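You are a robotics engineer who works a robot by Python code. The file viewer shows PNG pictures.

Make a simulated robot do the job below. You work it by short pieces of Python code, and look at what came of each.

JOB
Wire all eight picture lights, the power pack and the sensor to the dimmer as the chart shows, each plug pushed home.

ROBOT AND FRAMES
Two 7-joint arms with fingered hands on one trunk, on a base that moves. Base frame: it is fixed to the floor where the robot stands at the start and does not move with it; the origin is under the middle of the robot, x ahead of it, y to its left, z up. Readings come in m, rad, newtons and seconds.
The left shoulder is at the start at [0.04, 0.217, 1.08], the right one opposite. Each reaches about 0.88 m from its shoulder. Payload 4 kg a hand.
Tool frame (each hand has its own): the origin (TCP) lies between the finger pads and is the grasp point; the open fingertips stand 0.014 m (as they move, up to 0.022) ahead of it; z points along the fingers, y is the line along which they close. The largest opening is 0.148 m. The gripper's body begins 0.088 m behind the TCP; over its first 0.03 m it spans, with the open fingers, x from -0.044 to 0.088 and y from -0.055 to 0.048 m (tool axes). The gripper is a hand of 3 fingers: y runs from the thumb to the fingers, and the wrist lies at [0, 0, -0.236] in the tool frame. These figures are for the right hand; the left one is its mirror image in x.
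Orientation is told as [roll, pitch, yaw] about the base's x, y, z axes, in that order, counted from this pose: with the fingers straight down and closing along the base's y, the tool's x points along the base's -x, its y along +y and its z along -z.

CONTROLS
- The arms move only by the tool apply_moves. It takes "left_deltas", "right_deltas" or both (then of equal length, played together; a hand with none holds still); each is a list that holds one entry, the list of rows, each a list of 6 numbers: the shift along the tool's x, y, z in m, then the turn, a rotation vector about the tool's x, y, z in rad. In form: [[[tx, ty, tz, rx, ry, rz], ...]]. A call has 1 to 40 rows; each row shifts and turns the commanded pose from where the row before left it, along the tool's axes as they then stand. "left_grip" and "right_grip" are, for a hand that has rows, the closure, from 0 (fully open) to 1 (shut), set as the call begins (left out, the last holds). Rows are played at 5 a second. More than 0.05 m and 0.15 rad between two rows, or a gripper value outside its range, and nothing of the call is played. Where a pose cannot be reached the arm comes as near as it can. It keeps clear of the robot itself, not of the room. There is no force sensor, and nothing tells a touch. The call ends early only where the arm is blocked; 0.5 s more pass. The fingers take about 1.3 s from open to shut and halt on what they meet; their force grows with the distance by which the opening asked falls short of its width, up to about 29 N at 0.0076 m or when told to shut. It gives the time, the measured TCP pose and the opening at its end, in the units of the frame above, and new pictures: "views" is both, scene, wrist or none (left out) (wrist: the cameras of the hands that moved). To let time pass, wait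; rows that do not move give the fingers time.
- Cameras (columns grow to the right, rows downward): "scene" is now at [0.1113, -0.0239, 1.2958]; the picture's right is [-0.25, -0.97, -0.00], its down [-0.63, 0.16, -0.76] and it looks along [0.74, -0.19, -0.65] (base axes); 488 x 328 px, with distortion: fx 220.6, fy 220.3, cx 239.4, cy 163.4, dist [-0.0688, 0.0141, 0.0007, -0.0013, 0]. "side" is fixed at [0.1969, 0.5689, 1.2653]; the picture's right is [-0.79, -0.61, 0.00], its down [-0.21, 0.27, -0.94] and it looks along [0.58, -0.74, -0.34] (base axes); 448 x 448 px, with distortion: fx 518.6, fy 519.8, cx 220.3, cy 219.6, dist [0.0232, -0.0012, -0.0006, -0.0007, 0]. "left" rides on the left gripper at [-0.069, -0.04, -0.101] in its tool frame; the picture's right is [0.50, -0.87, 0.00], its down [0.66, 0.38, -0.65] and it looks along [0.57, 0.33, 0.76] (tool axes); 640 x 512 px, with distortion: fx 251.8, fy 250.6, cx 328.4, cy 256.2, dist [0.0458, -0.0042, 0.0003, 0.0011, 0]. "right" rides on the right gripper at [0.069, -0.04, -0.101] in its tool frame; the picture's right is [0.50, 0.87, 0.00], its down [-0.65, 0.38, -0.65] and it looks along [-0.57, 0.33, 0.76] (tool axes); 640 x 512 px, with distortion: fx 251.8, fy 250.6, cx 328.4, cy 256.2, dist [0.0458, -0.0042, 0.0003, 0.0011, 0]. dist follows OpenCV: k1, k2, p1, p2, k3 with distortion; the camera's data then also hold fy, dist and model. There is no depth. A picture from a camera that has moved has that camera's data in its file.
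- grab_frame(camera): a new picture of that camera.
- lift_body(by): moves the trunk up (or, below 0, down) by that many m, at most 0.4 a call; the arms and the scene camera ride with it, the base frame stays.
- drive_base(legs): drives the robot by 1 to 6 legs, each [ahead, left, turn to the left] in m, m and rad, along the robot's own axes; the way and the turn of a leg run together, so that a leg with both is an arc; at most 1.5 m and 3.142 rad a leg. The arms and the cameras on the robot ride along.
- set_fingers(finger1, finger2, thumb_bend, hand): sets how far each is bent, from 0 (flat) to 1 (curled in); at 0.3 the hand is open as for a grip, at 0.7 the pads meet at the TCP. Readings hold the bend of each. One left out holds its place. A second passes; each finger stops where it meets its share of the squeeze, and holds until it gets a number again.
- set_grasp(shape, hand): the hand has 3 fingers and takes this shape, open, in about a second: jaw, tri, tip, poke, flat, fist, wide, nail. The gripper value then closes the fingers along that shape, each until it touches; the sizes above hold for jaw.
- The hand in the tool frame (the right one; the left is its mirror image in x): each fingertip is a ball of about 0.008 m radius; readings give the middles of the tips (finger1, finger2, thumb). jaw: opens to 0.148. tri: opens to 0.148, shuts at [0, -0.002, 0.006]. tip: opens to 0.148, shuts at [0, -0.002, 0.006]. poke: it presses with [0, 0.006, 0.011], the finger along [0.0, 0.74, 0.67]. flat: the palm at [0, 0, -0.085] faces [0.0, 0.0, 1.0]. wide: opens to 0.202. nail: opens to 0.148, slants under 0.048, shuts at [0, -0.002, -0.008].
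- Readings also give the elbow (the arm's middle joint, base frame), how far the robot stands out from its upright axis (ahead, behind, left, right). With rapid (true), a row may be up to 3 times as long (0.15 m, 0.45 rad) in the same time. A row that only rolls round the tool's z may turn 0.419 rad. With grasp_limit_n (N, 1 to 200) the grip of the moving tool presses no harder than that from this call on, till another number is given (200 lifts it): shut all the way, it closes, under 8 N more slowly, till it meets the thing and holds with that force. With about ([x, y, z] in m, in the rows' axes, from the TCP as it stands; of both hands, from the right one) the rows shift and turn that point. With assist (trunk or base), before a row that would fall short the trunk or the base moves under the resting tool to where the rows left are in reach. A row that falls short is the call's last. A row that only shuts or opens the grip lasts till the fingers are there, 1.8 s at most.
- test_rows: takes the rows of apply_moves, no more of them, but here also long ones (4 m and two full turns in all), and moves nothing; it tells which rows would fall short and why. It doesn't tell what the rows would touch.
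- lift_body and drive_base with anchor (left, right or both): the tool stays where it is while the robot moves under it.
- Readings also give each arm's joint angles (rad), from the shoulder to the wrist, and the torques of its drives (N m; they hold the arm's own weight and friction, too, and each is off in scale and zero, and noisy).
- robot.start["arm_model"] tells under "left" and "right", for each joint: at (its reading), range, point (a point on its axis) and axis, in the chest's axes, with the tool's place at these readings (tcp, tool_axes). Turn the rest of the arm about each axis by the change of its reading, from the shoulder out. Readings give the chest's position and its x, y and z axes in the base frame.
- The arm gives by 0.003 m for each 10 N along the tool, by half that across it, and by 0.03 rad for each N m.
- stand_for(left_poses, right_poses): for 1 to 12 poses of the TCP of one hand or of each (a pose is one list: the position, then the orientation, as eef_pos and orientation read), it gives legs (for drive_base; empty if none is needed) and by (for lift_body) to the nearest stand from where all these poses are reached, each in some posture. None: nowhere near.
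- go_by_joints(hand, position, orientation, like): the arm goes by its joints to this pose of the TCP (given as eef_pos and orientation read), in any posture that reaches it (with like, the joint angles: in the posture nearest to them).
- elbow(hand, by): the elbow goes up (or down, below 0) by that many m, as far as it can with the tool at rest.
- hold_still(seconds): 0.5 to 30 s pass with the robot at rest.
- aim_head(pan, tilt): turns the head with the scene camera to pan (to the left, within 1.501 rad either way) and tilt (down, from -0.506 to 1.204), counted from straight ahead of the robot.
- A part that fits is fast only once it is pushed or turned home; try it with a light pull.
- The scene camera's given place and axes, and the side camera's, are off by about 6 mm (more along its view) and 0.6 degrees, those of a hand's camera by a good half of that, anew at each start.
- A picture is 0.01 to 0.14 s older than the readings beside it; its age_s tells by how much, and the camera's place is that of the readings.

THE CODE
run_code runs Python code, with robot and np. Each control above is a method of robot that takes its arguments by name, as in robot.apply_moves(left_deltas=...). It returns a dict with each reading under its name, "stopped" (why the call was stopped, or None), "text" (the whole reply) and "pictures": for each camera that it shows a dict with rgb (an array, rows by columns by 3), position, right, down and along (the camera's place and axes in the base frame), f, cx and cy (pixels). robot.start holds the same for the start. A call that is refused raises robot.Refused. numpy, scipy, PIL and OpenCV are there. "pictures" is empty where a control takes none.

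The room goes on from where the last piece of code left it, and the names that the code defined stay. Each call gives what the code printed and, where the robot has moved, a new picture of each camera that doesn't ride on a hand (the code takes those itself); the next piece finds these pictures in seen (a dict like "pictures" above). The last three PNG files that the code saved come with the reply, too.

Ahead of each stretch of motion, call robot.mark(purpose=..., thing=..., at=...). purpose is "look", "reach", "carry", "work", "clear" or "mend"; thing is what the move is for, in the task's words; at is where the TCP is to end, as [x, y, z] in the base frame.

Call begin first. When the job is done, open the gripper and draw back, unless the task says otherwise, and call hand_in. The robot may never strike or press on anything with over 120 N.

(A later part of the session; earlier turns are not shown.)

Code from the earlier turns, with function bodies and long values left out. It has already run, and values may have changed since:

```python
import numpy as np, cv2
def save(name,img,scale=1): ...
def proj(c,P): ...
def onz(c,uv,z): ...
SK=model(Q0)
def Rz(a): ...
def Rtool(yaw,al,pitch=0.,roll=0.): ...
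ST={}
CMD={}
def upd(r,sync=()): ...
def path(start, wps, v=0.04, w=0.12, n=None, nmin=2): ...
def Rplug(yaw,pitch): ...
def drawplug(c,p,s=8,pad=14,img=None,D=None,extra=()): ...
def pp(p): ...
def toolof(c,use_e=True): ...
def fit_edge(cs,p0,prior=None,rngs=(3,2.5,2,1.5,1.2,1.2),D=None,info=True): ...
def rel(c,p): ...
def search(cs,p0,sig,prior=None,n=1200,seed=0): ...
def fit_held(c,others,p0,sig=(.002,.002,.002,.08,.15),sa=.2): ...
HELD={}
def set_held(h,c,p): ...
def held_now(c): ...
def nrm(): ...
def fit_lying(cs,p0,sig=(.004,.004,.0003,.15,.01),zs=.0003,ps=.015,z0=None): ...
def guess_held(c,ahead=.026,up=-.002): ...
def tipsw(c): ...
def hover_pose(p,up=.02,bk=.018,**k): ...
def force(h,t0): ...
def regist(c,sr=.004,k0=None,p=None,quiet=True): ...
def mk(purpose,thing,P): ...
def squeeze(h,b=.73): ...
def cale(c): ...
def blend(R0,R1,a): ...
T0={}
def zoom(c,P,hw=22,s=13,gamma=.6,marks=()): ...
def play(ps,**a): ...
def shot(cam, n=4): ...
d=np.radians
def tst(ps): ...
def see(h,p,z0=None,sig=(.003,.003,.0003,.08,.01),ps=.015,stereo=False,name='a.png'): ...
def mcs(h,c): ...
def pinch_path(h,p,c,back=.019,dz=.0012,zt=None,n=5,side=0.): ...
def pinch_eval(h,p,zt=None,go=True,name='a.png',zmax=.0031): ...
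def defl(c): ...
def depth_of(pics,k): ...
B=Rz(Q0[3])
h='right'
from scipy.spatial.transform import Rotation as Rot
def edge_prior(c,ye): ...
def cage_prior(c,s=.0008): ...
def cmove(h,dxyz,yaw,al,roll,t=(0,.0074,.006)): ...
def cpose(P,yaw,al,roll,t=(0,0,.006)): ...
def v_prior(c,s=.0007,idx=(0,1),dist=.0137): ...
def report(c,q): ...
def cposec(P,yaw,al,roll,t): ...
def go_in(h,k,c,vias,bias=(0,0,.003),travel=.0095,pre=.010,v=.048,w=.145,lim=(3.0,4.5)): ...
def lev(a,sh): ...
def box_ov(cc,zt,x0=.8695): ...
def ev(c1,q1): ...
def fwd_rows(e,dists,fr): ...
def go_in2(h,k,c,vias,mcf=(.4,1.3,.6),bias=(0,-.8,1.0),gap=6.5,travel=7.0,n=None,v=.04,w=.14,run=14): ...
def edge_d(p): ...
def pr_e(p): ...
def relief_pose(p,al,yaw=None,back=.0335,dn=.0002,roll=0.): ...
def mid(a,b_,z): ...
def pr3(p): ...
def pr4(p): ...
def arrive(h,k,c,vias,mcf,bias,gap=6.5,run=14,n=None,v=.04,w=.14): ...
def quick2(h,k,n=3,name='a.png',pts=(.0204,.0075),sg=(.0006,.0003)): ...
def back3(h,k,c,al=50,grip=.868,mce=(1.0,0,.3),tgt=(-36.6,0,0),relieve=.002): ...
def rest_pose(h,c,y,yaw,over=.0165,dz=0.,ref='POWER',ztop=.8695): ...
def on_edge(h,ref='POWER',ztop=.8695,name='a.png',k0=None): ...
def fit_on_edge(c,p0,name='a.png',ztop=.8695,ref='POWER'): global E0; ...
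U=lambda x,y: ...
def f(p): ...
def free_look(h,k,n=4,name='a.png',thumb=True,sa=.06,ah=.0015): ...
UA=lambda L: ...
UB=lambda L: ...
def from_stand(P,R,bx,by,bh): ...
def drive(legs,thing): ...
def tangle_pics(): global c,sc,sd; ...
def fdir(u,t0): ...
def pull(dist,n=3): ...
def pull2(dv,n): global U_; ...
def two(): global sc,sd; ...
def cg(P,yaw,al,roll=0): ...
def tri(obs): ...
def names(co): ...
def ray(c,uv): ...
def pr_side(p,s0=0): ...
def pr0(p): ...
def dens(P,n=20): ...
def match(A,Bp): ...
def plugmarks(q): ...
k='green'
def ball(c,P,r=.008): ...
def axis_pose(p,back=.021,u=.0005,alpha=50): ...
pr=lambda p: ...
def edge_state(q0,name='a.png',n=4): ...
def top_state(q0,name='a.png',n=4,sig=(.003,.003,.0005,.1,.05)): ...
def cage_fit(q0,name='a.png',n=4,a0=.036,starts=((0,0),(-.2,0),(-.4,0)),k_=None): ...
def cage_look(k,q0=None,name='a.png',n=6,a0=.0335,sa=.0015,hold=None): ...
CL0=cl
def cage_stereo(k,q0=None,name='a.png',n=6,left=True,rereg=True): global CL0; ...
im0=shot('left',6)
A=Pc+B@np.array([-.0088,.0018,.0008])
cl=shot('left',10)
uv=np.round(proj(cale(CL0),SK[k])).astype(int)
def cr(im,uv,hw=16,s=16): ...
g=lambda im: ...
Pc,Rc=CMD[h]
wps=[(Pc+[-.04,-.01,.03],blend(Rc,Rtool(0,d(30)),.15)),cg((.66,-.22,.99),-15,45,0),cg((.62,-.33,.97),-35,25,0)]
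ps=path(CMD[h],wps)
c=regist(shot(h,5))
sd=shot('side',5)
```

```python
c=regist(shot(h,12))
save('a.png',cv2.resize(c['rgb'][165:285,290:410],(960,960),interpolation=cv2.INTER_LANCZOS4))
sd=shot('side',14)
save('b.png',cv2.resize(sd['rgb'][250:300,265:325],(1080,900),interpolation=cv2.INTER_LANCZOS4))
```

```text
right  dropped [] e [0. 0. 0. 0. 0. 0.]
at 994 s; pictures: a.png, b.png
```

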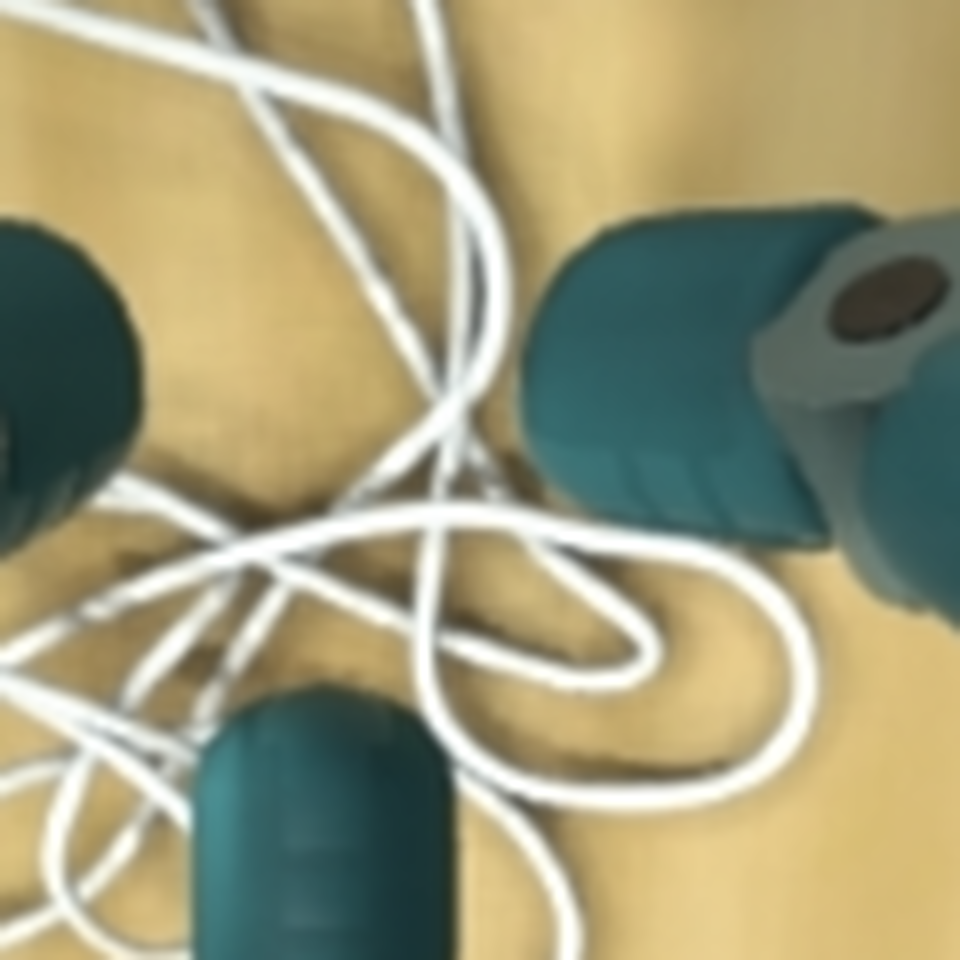

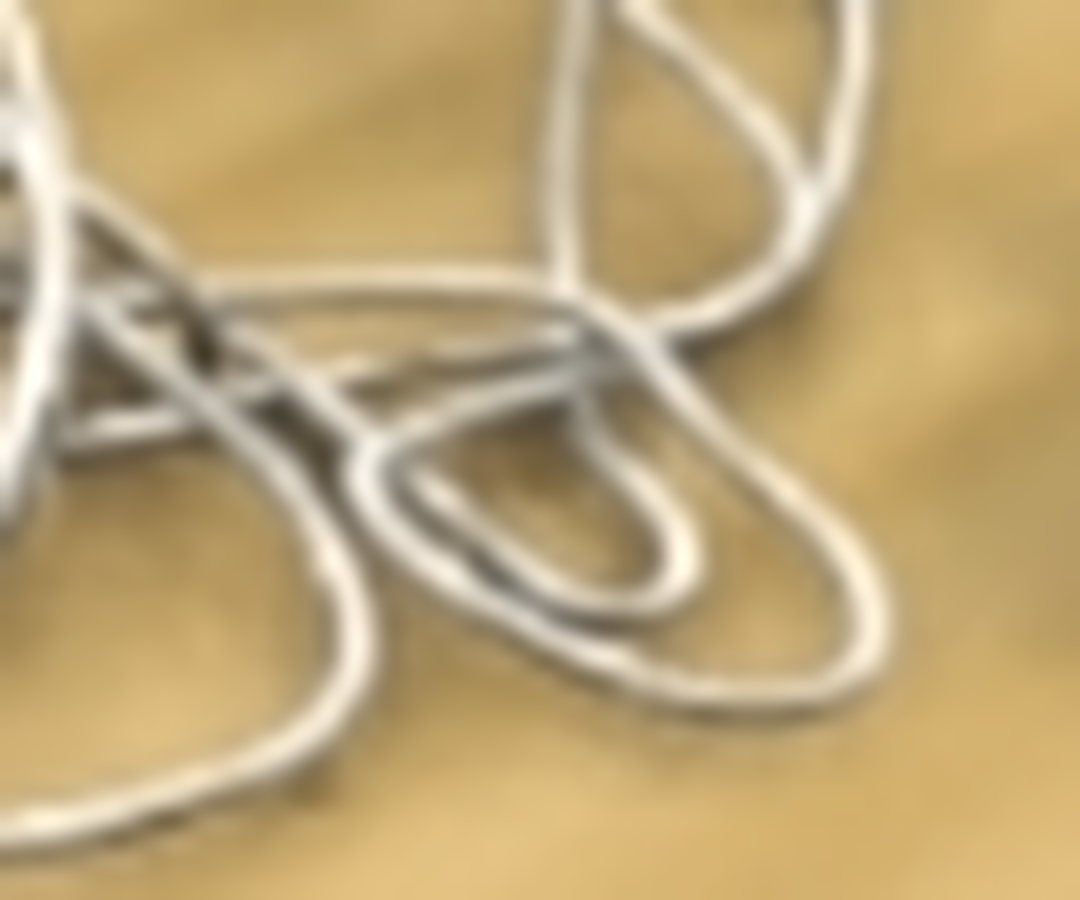

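```python
k='teal'
cc=[cale(c)]
Pf_=onz(cc[0],(508/1.7,119/1.7),.8055); Pr_=onz(cc[0],(530/1.7,165/1.7),.8055); v_=Pf_-Pr_
pE=np.r_[Pf_,np.arctan2(v_[1],v_[0]),0]
pE,cs=fit_lying([c],pE,sig=(.003,.003,.0003,.1,.05),ps=.1)
save('a.png',drawplug(cs[0],pE,pad=14))
H=hover_pose(pE,al=d(45),up=.022)
Pc,Rc=CMD[h]
wps=[(H[0]+[-.012,.016,.05],blend(Rc,H[1],.8)),H]
ps=path(CMD[h],wps,v=.035)
print(len(ps),tst({h:ps}))
for j,m in enumerate(robot.start['arm_model']['right']['joints'] if 'joints' in robot.start['arm_model']['right'] else []): print(j,m['range'])
print(type(robot.start['arm_model']['right']), list(robot.start['arm_model']['right'].keys()) if isinstance(robot.start['arm_model']['right'],dict) else '')
```

```text
edges [110] sd mm [0.36 0.23 0.59] deg [0.8 2.3]
front [ 0.7156 -0.4334  0.8049] yaw -57.8 pitch -2.4
7 rows: every row is in reach
right fingertips at the last pose, as now bent (base frame): [[0.679, -0.411, 0.824], [0.713, -0.39, 0.825], [0.709, -0.421, 0.849]]
7 True
<class 'dict'> ['at', 'range', 'point', 'axis', 'slides', 'tcp', 'tool_axes']
at 994 s; pictures: scene, side, a.png
```

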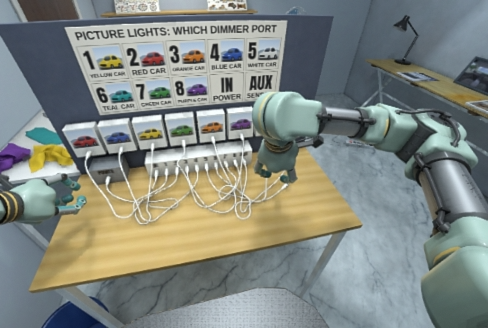

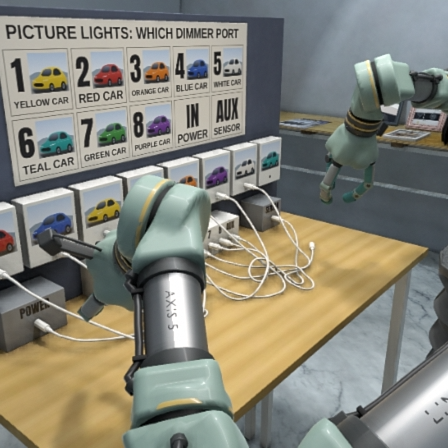

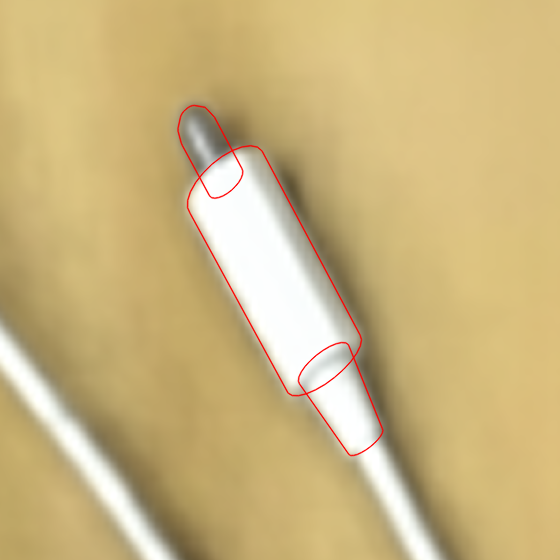

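```python
print(np.round(robot.start['arm_model']['right']['range'],2).tolist())
mk('reach','teal light plug',H[0])
play({h:ps},right_grip=.868)
c,q=see(h,pE,ps=.08)
```

```text
[[-1.15, 2.97], [-0.4, 2.57], [-2.57, 2.57], [0.03, 2.51], [-2.86, 2.86], [-2.86, 2.86], [-3.0, 3.0]]
  right t=996.2 m-c [ 1.9 -2.7  0.5] q [ 1.26  0.6  -1.58  1.71  1.49 -2.33 -0.18]
   right  dropped [] e [0. 0. 0. 0. 0. 0.]
   edges [93] sd mm [0.35 0.16 0.42] deg [0.8 1.4]
front [ 0.7142 -0.4319  0.8054] yaw -57.9 pitch 0.1
at 996 s; pictures: scene, side, a.png
```

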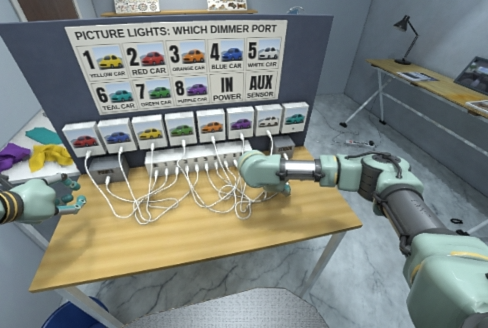

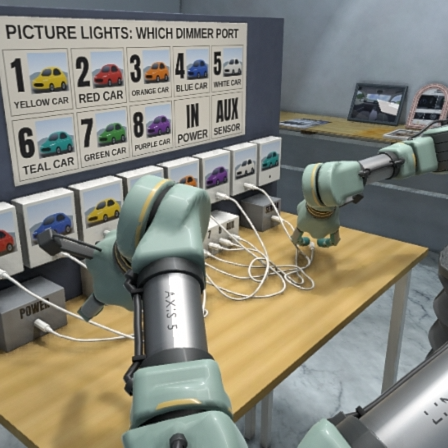

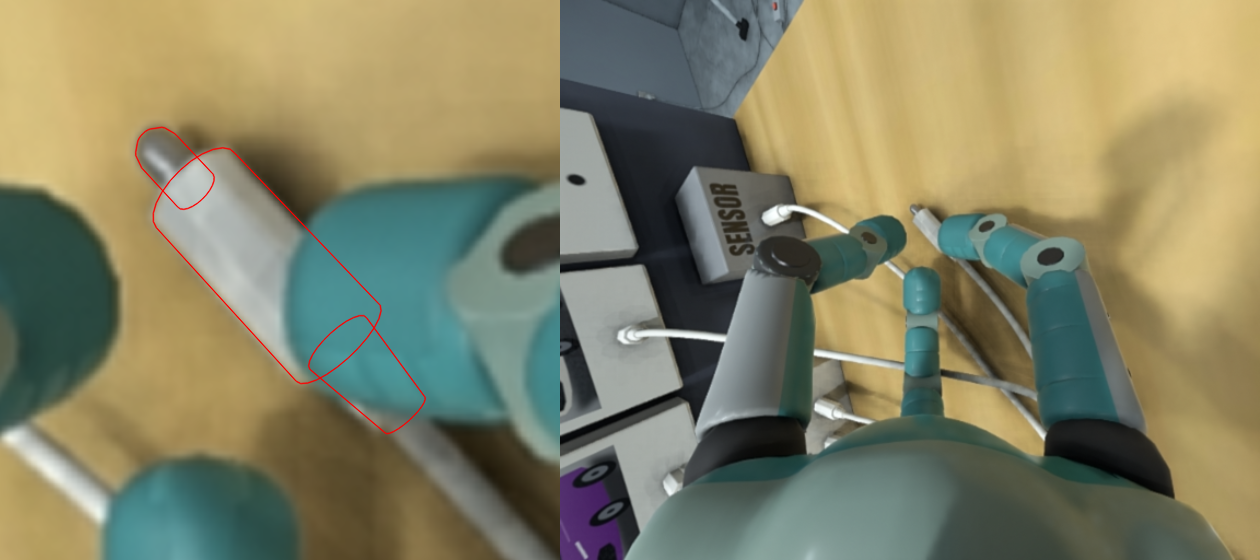

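```python
AL=d(45)
ps=pinch_path(h,q,c,back=.0178,dz=-.0004)
AL=d(50)
mk('reach','teal light plug',ps[-1][0])
play({h:ps},right_grip=.876,grasp_limit_n=200)
c1,q1=pinch_eval(h,q,go=False)
ev(c1,q1)
```

```text
settled m-c [ 2.3 -2.6 -1.8]
  right t=997.6 m-c [ 1.9 -1.4  2.7] q [ 1.22  0.6  -1.57  1.64  1.37 -2.23 -0.28]
   right  dropped [] e [0. 0. 0. 0. 0. 0.]
   edges [116] sd mm [0.26 0.11 0.29] deg [0.5 0.7]
front [ 0.7142 -0.4328  0.8056] yaw -60.4 pitch 0.4
  settled m-c [ 1.8 -0.8  1.8]
  right before squeeze: behind 19.2 side -0.9 tips above axis 0.9 defl 1.6 yaw err 2.6
  NOT squeezed
behind 19.2 side -0.9 tips above axis 1.1 defl 1.6 G [ 0.7055 -0.4157  0.8066] m-c [ 1.8 -0.8  1.8]
at 998 s; pictures: scene, side, a.png
```

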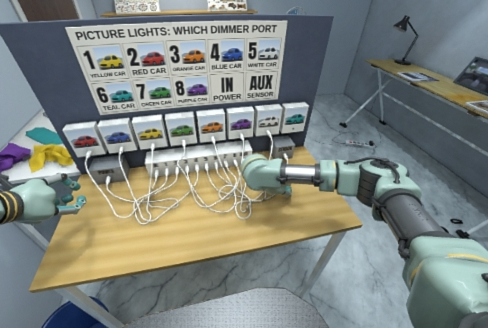

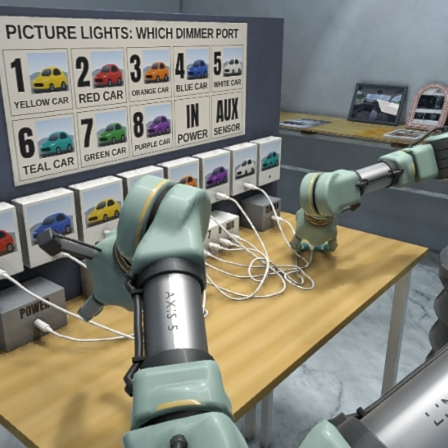

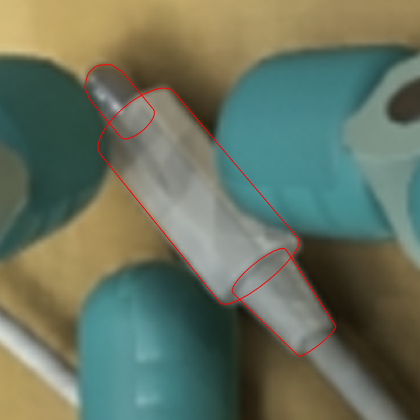

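```python
Pc,Rc=CMD[h]
Rn=Rz(d(-2))@Rc; t=np.array([0,.0074,.006])
E=Pc+Rc@t+Rz(q1[3])@[.0016,-.0005,0]-Rn@t
play({h:[((Pc+E)/2+[0,0,.0008],blend(Rc,Rn,.5)),(E,Rn)]})
r=upd(robot.set_fingers(finger1=.73,finger2=.73,thumb_bend=.672,hand=h))
print(np.round(1000*np.array(ST['right_fingertips']),1))
c=regist(shot(h,4))
q,cs=fit_held(c,[],guess_held(c,.0185,-.002),sig=(.0015,.0015,.0015,.04,.04),sa=.04)
set_held(h,c,q); HELD0=HELD[h]
save('a.png',drawplug(cs[0],q,pad=14)); print(defl(c),np.round(mcs(h,c)*1000,1),np.round((tipsw(c)-q[:3])@Rplug(q[3],q[4])*1000,1).tolist())
```

```text
right t=998.6 m-c [2.9 0.  3.4] q [ 1.23  0.58 -1.57  1.61  1.4  -2.26 -0.25]
[[ 12.2   3.2   6.3]
 [-12.    3.4   6.2]
 [  0.2 -14.    6.3]]
   right  dropped [] e [0. 0. 0. 0. 0. 0.]
   edges [90] sd mm [0.39 0.16 0.48] deg [0.6 1. ]
front [ 0.7176 -0.4365  0.806 ] yaw -60.8 pitch -1.0 | ahead 18.8 side 0.4 up -2.3 | alpha 46.2 yaw-in-hand 1.0
3.9 [ 3.2 -0.7  1.1] [[-18.5, -11.7, 2.4], [-19.1, 12.5, 2.2], [-6.8, 0.5, 14.8]]
at 1000 s; pictures: scene, side, a.png
```

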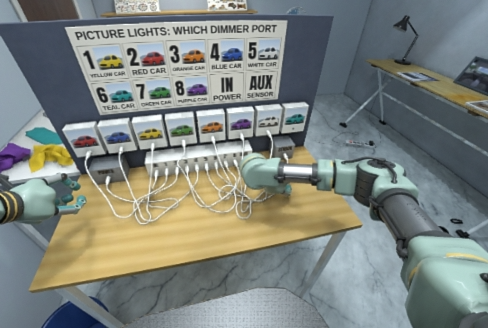

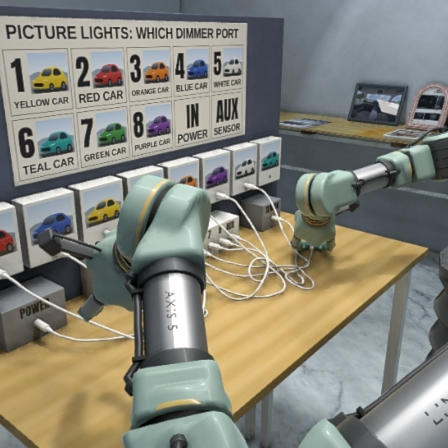

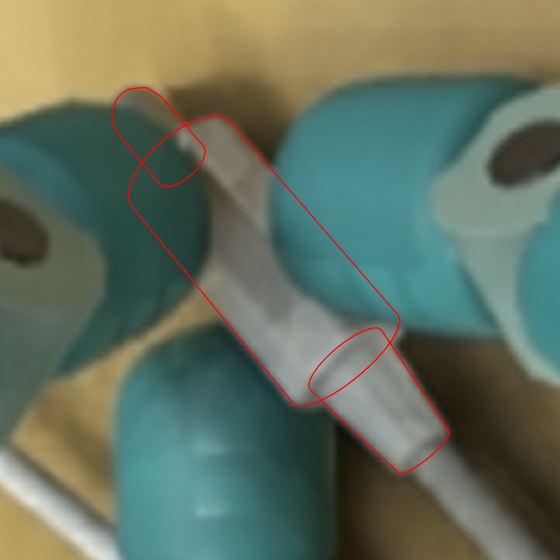

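```python
Pc,Rc=CMD[h]; Pt,Rt=toolof(c)
Rp=Rplug(q[3],0); piv=np.r_[q[:2],.7995]
piv_c=piv+(Pc-Pt)      # pivot in command coordinates
ps=[]
for a in [.2,.5,.8,1]:
    Rr=Rot.from_rotvec(Rp[:,1]*d(21)*a).as_matrix()
    ps.append((piv_c+Rr@(Pc-piv_c)+[0,0,-.0003*a],Rr@Rc))
print(np.round(ps[-1][1][:,2],2),tst({h:ps}))
mk('work','teal light plug: regrip on its axis',ps[-1][0])
play({h:ps})
r=upd(robot.set_fingers(thumb_bend=.686,hand=h))
print(np.round(1000*np.array(ST['right_fingertips']),1))
def nose_state(q0,name='a.png',n=4):
    c=regist(shot(h,n)); cc=[cale(c)]
    pr=lambda p: np.array([(min(p[2]-.0057*np.cos(p[4]),p[2]+.0095*np.sin(p[4])-.002)-.7995)/.0006,(p[4]-q0[4])/.12,(p[3]-q0[3])/.08])
    qq=search(cc,q0,(.001,.001,.0005,.03,.05),pr,n=400); qq=fit_edge(cc,qq,pr,rngs=(1.5,1.2,1.2))
    print(pp(qq),rel(c,qq),np.round((tipsw(c)-qq[:3])@Rplug(qq[3],qq[4])*1000,1).tolist(),'m-c',np.round(mcs(h,c)*1000,1))
    save(name,np.hstack([drawplug(cc[0],qq,pad=14),cv2.resize(zoom(c,qq[:3]-.014*Rplug(qq[3],qq[4])[:,0],hw=40,s=7),(560,560))]))
    return c,qq
c=regist(shot(h,1)); c,qq=nose_state(held_now(c))
```

```text
4 rows: every row is in reach
right fingertips at the last pose, as now bent (base frame): [[0.699, -0.43, 0.813], [0.72, -0.418, 0.814], [0.718, -0.438, 0.821]]
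[ 0.2  -0.36 -0.91] True
  right t=1000.9 m-c [ 1.9 -1.6  0.1] q [ 1.24  0.68 -1.4   1.52  1.58 -2.   -0.61]
[[ 11.1   6.4   7.2]
 [-12.    5.8   7.3]
 [ -0.4 -11.    6.2]]
   right  dropped [] e [0. 0. 0. 0. 0. 0.]
   right  dropped [] e [0. 0. 0. 0. 0. 0.]
   edges [76] sd mm [0.3  0.32 0.57] deg [2.3 3.9]
front [ 0.717  -0.4371  0.8049] yaw -58.1 pitch -14.6 ahead 18.3 side 1.6 up -1.0 | alpha 38.9 yaw-in-hand -1.6 [[-18.9, -9.9, 0.7], [-17.7, 13.2, 1.4], [-5.7, 1.0, 12.6]] m-c [ 1.9 -0.4 -0.8]
at 1002 s; pictures: scene, side, a.png
```

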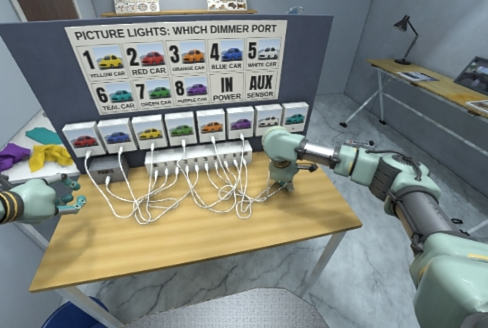

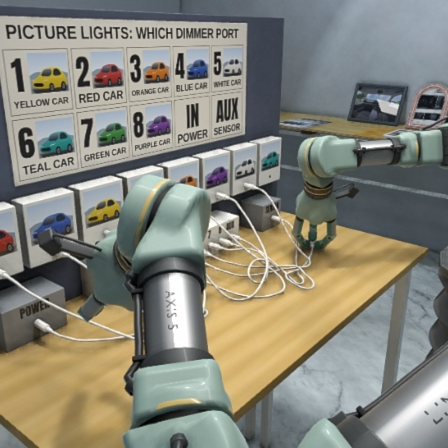

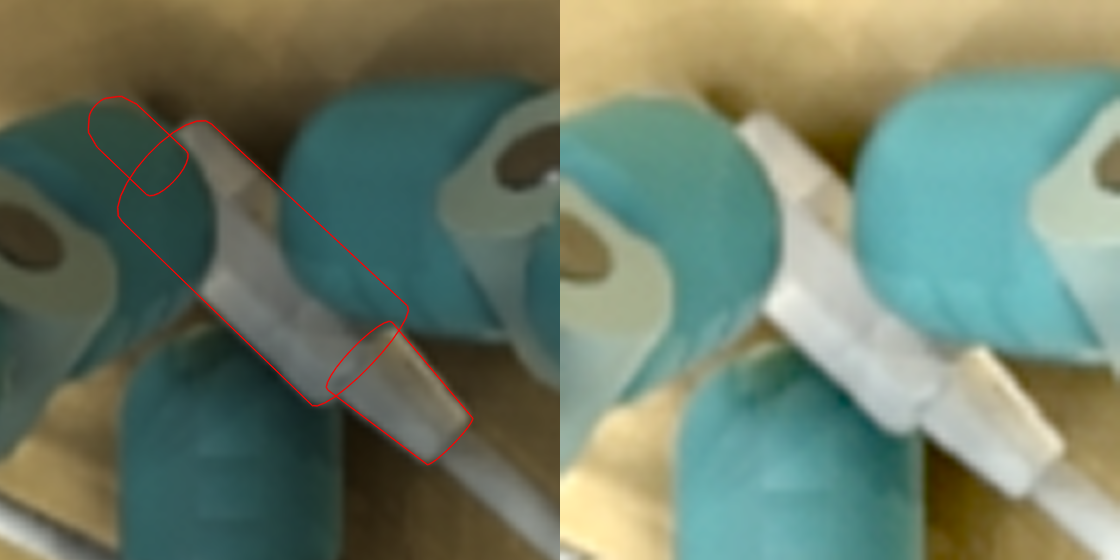

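```python
Pc,Rc=CMD[h]
play({h:[(Pc+[0,0,-.0015],Rc)]})
squeeze(h,.669)
c,qq=nose_state(qq)
```

```text
right t=1002.9 m-c [ 2.9 -1.3  0.9] q [ 1.24  0.68 -1.4   1.52  1.58 -2.   -0.61]
   tips [[13.7, 8.3, 4.8], [-13.6, 8.0, 4.2], [-0.5, -14.2, 4.3]]
   right  dropped [] e [0. 0. 0. 0. 0. 0.]
   edges [93] sd mm [0.31 0.26 0.58] deg [1.7 3. ]
front [ 0.7167 -0.4365  0.8048] yaw -56.9 pitch -7.4 ahead 20.3 side 1.1 up -3.5 | alpha 31.4 yaw-in-hand -2.9 [[-21.0, -12.6, 3.0], [-19.7, 14.7, 4.0], [-1.3, 0.5, 15.3]] m-c [ 1.5 -0.9 -0.7]
at 1004 s; pictures: scene, side, a.png
```

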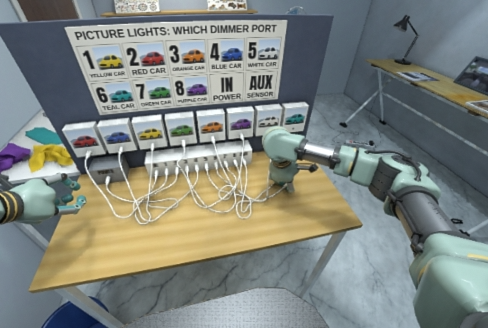

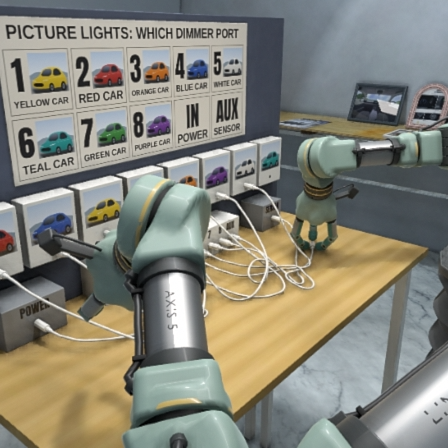

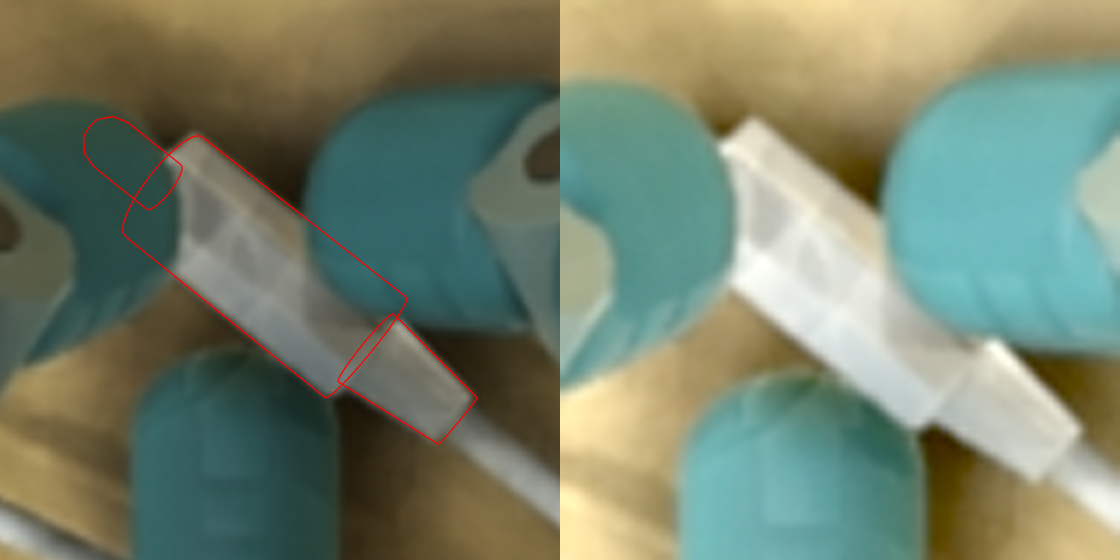

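```python
r=upd(robot.hold_still(seconds=.5))
c,qq=nose_state(qq,n=10)
print(np.round(1000*np.array(ST['right_fingertips']),1),np.round(tipsw(c),4))
save('b.png',c['rgb'],1.5)
```

```text
right  dropped [] e [0. 0. 0. 0. 0. 0.]
   edges [87] sd mm [0.31 0.26 0.58] deg [1.7 3. ]
front [ 0.7166 -0.4368  0.8048] yaw -58.3 pitch -5.1 ahead 19.2 side 1.2 up -5.2 | alpha 29.2 yaw-in-hand -1.6 [[-19.6, -12.5, 4.8], [-18.8, 14.7, 5.7], [-1.5, 0.6, 12.0]] m-c [ 2.4 -1.8  0.3]
[[ 13.7   8.3   4.8]
 [-13.6   8.    4.2]
 [  0.  -10.6   7.2]] [[ 0.6959 -0.4272  0.8114]
 [ 0.7196 -0.4135  0.8122]
 [ 0.7169 -0.4361  0.817 ]]
at 1005 s; pictures: scene, side, a.png, b.png
```

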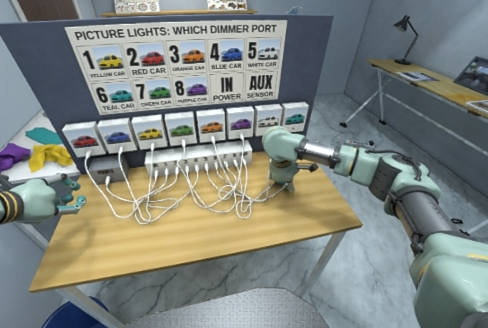

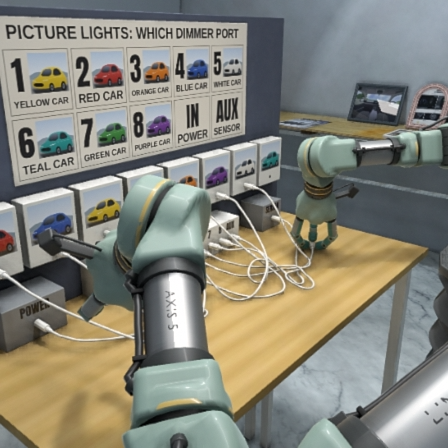

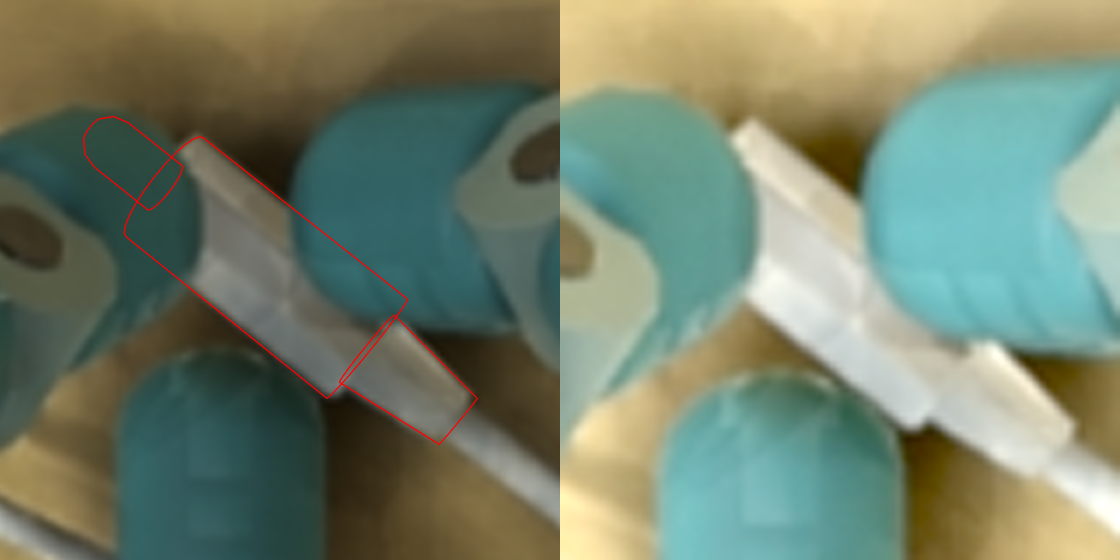

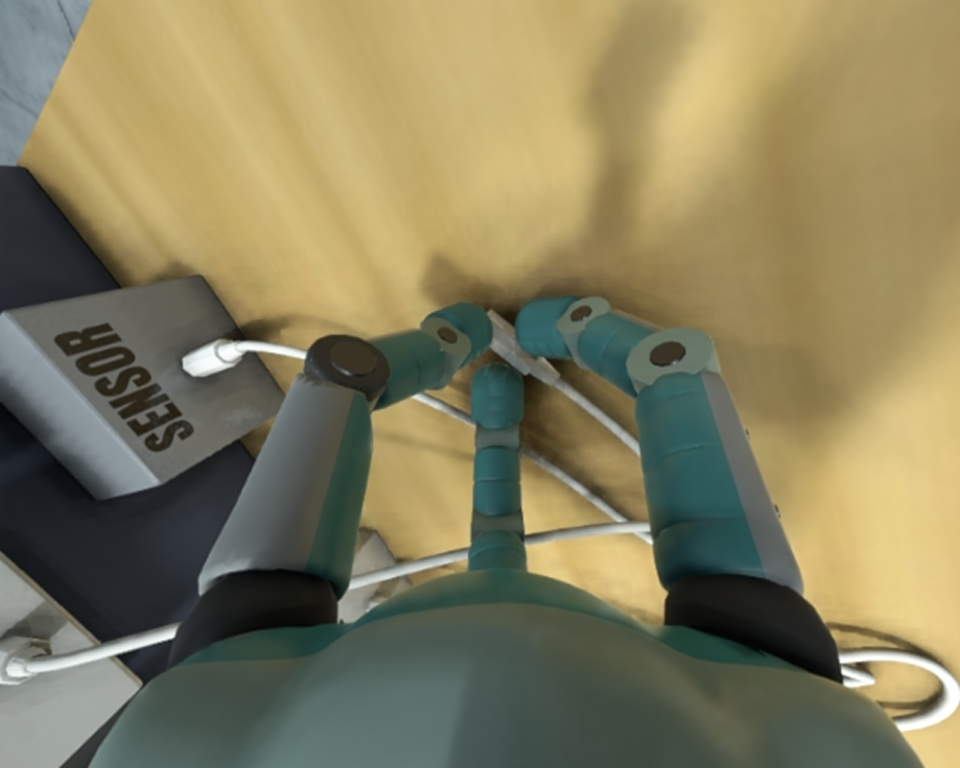

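```python
squeeze(h,.657)
Pc,Rc=CMD[h]; Rp=Rplug(qq[3],0)
th=Pc+Rc@np.array([0,-.0106,.007])
ps=[]
for a in [.15,.4,.7,.92,1]:
    Rr=Rot.from_rotvec(-Rp[:,1]*d(6)*a).as_matrix()
    ps.append((th+Rr@(Pc-th)+Rp[:,0]*.005*a+[0,0,-.0006*min(1,3*a)],Rr@Rc))
play({h:ps})
print(np.round(1000*np.array(ST['right_fingertips']),1))
q0=qq.copy(); q0[4]=d(-15)
c,qq=nose_state(q0,n=6)
```

```text
tips [[14.6, 8.0, 5.6], [-14.8, 9.5, 5.7], [-0.1, -11.5, 5.4]]
  right t=1007.7 m-c [ 1.5 -1.8  2.7] q [ 1.24  0.66 -1.44  1.55  1.5  -2.05 -0.53]
[[ 15.    8.9   6.2]
 [-14.8   9.5   5.7]
 [ -0.2 -12.    5.5]]
   right  dropped [] e [0. 0. 0. 0. 0. 0.]
   edges [124] sd mm [0.29 0.18 0.52] deg [1.2 2.2]
front [ 0.7147 -0.4331  0.805 ] yaw -59.1 pitch -4.0 ahead 10.6 side 1.7 up -2.9 | alpha 34.4 yaw-in-hand -0.8 [[-10.4, -13.3, 2.8], [-10.8, 16.5, 3.2], [6.6, 1.6, 15.3]] m-c [ 2.6 -0.   1.5]
at 1008 s; pictures: scene, side, a.png
```

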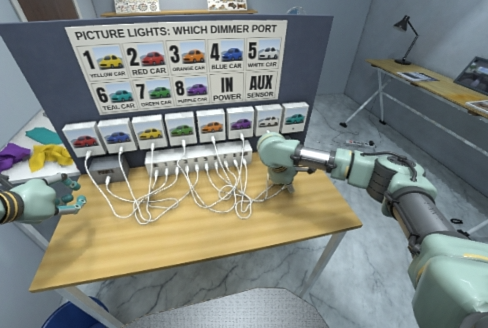

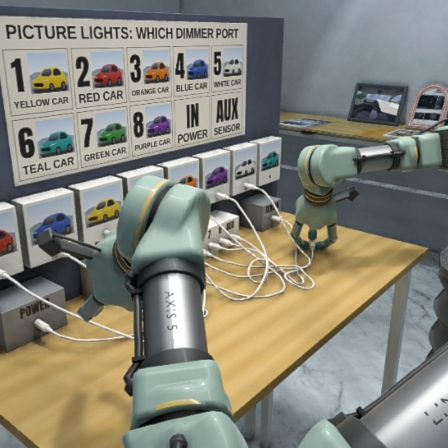

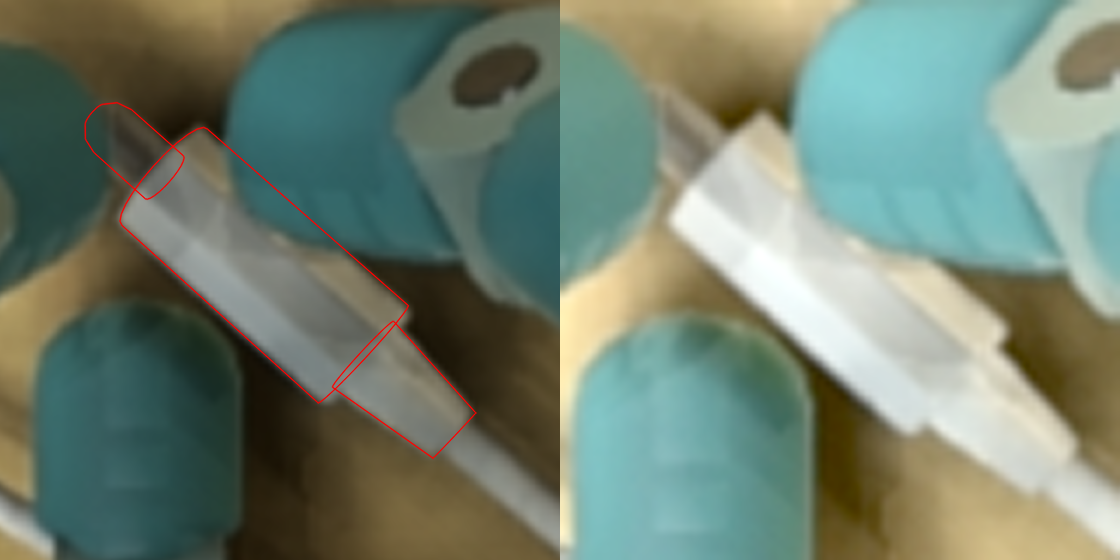

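```python
import inspect
c=shot('right'); s=shot('scene'); sd=shot('side')
from PIL import Image
Image.fromarray(c['rgb']).save('r.png'); Image.fromarray(np.array(Image.fromarray(s['rgb']).resize((976,656)))).save('s.png'); Image.fromarray(sd['rgb']).resize((896,896)).save('sd.png')
print(qq, CMD['right'])
```

```text
[ 0.7147 -0.4331  0.805  -1.0307 -0.069 ] (array([ 0.7107, -0.4276,  0.817 ]), array([[-0.8652, -0.4324,  0.2537],
       [-0.5013,  0.7477, -0.4354],
       [-0.0014, -0.5039, -0.8637]]))
at 1008 s; pictures: r.png, s.png, sd.png
```

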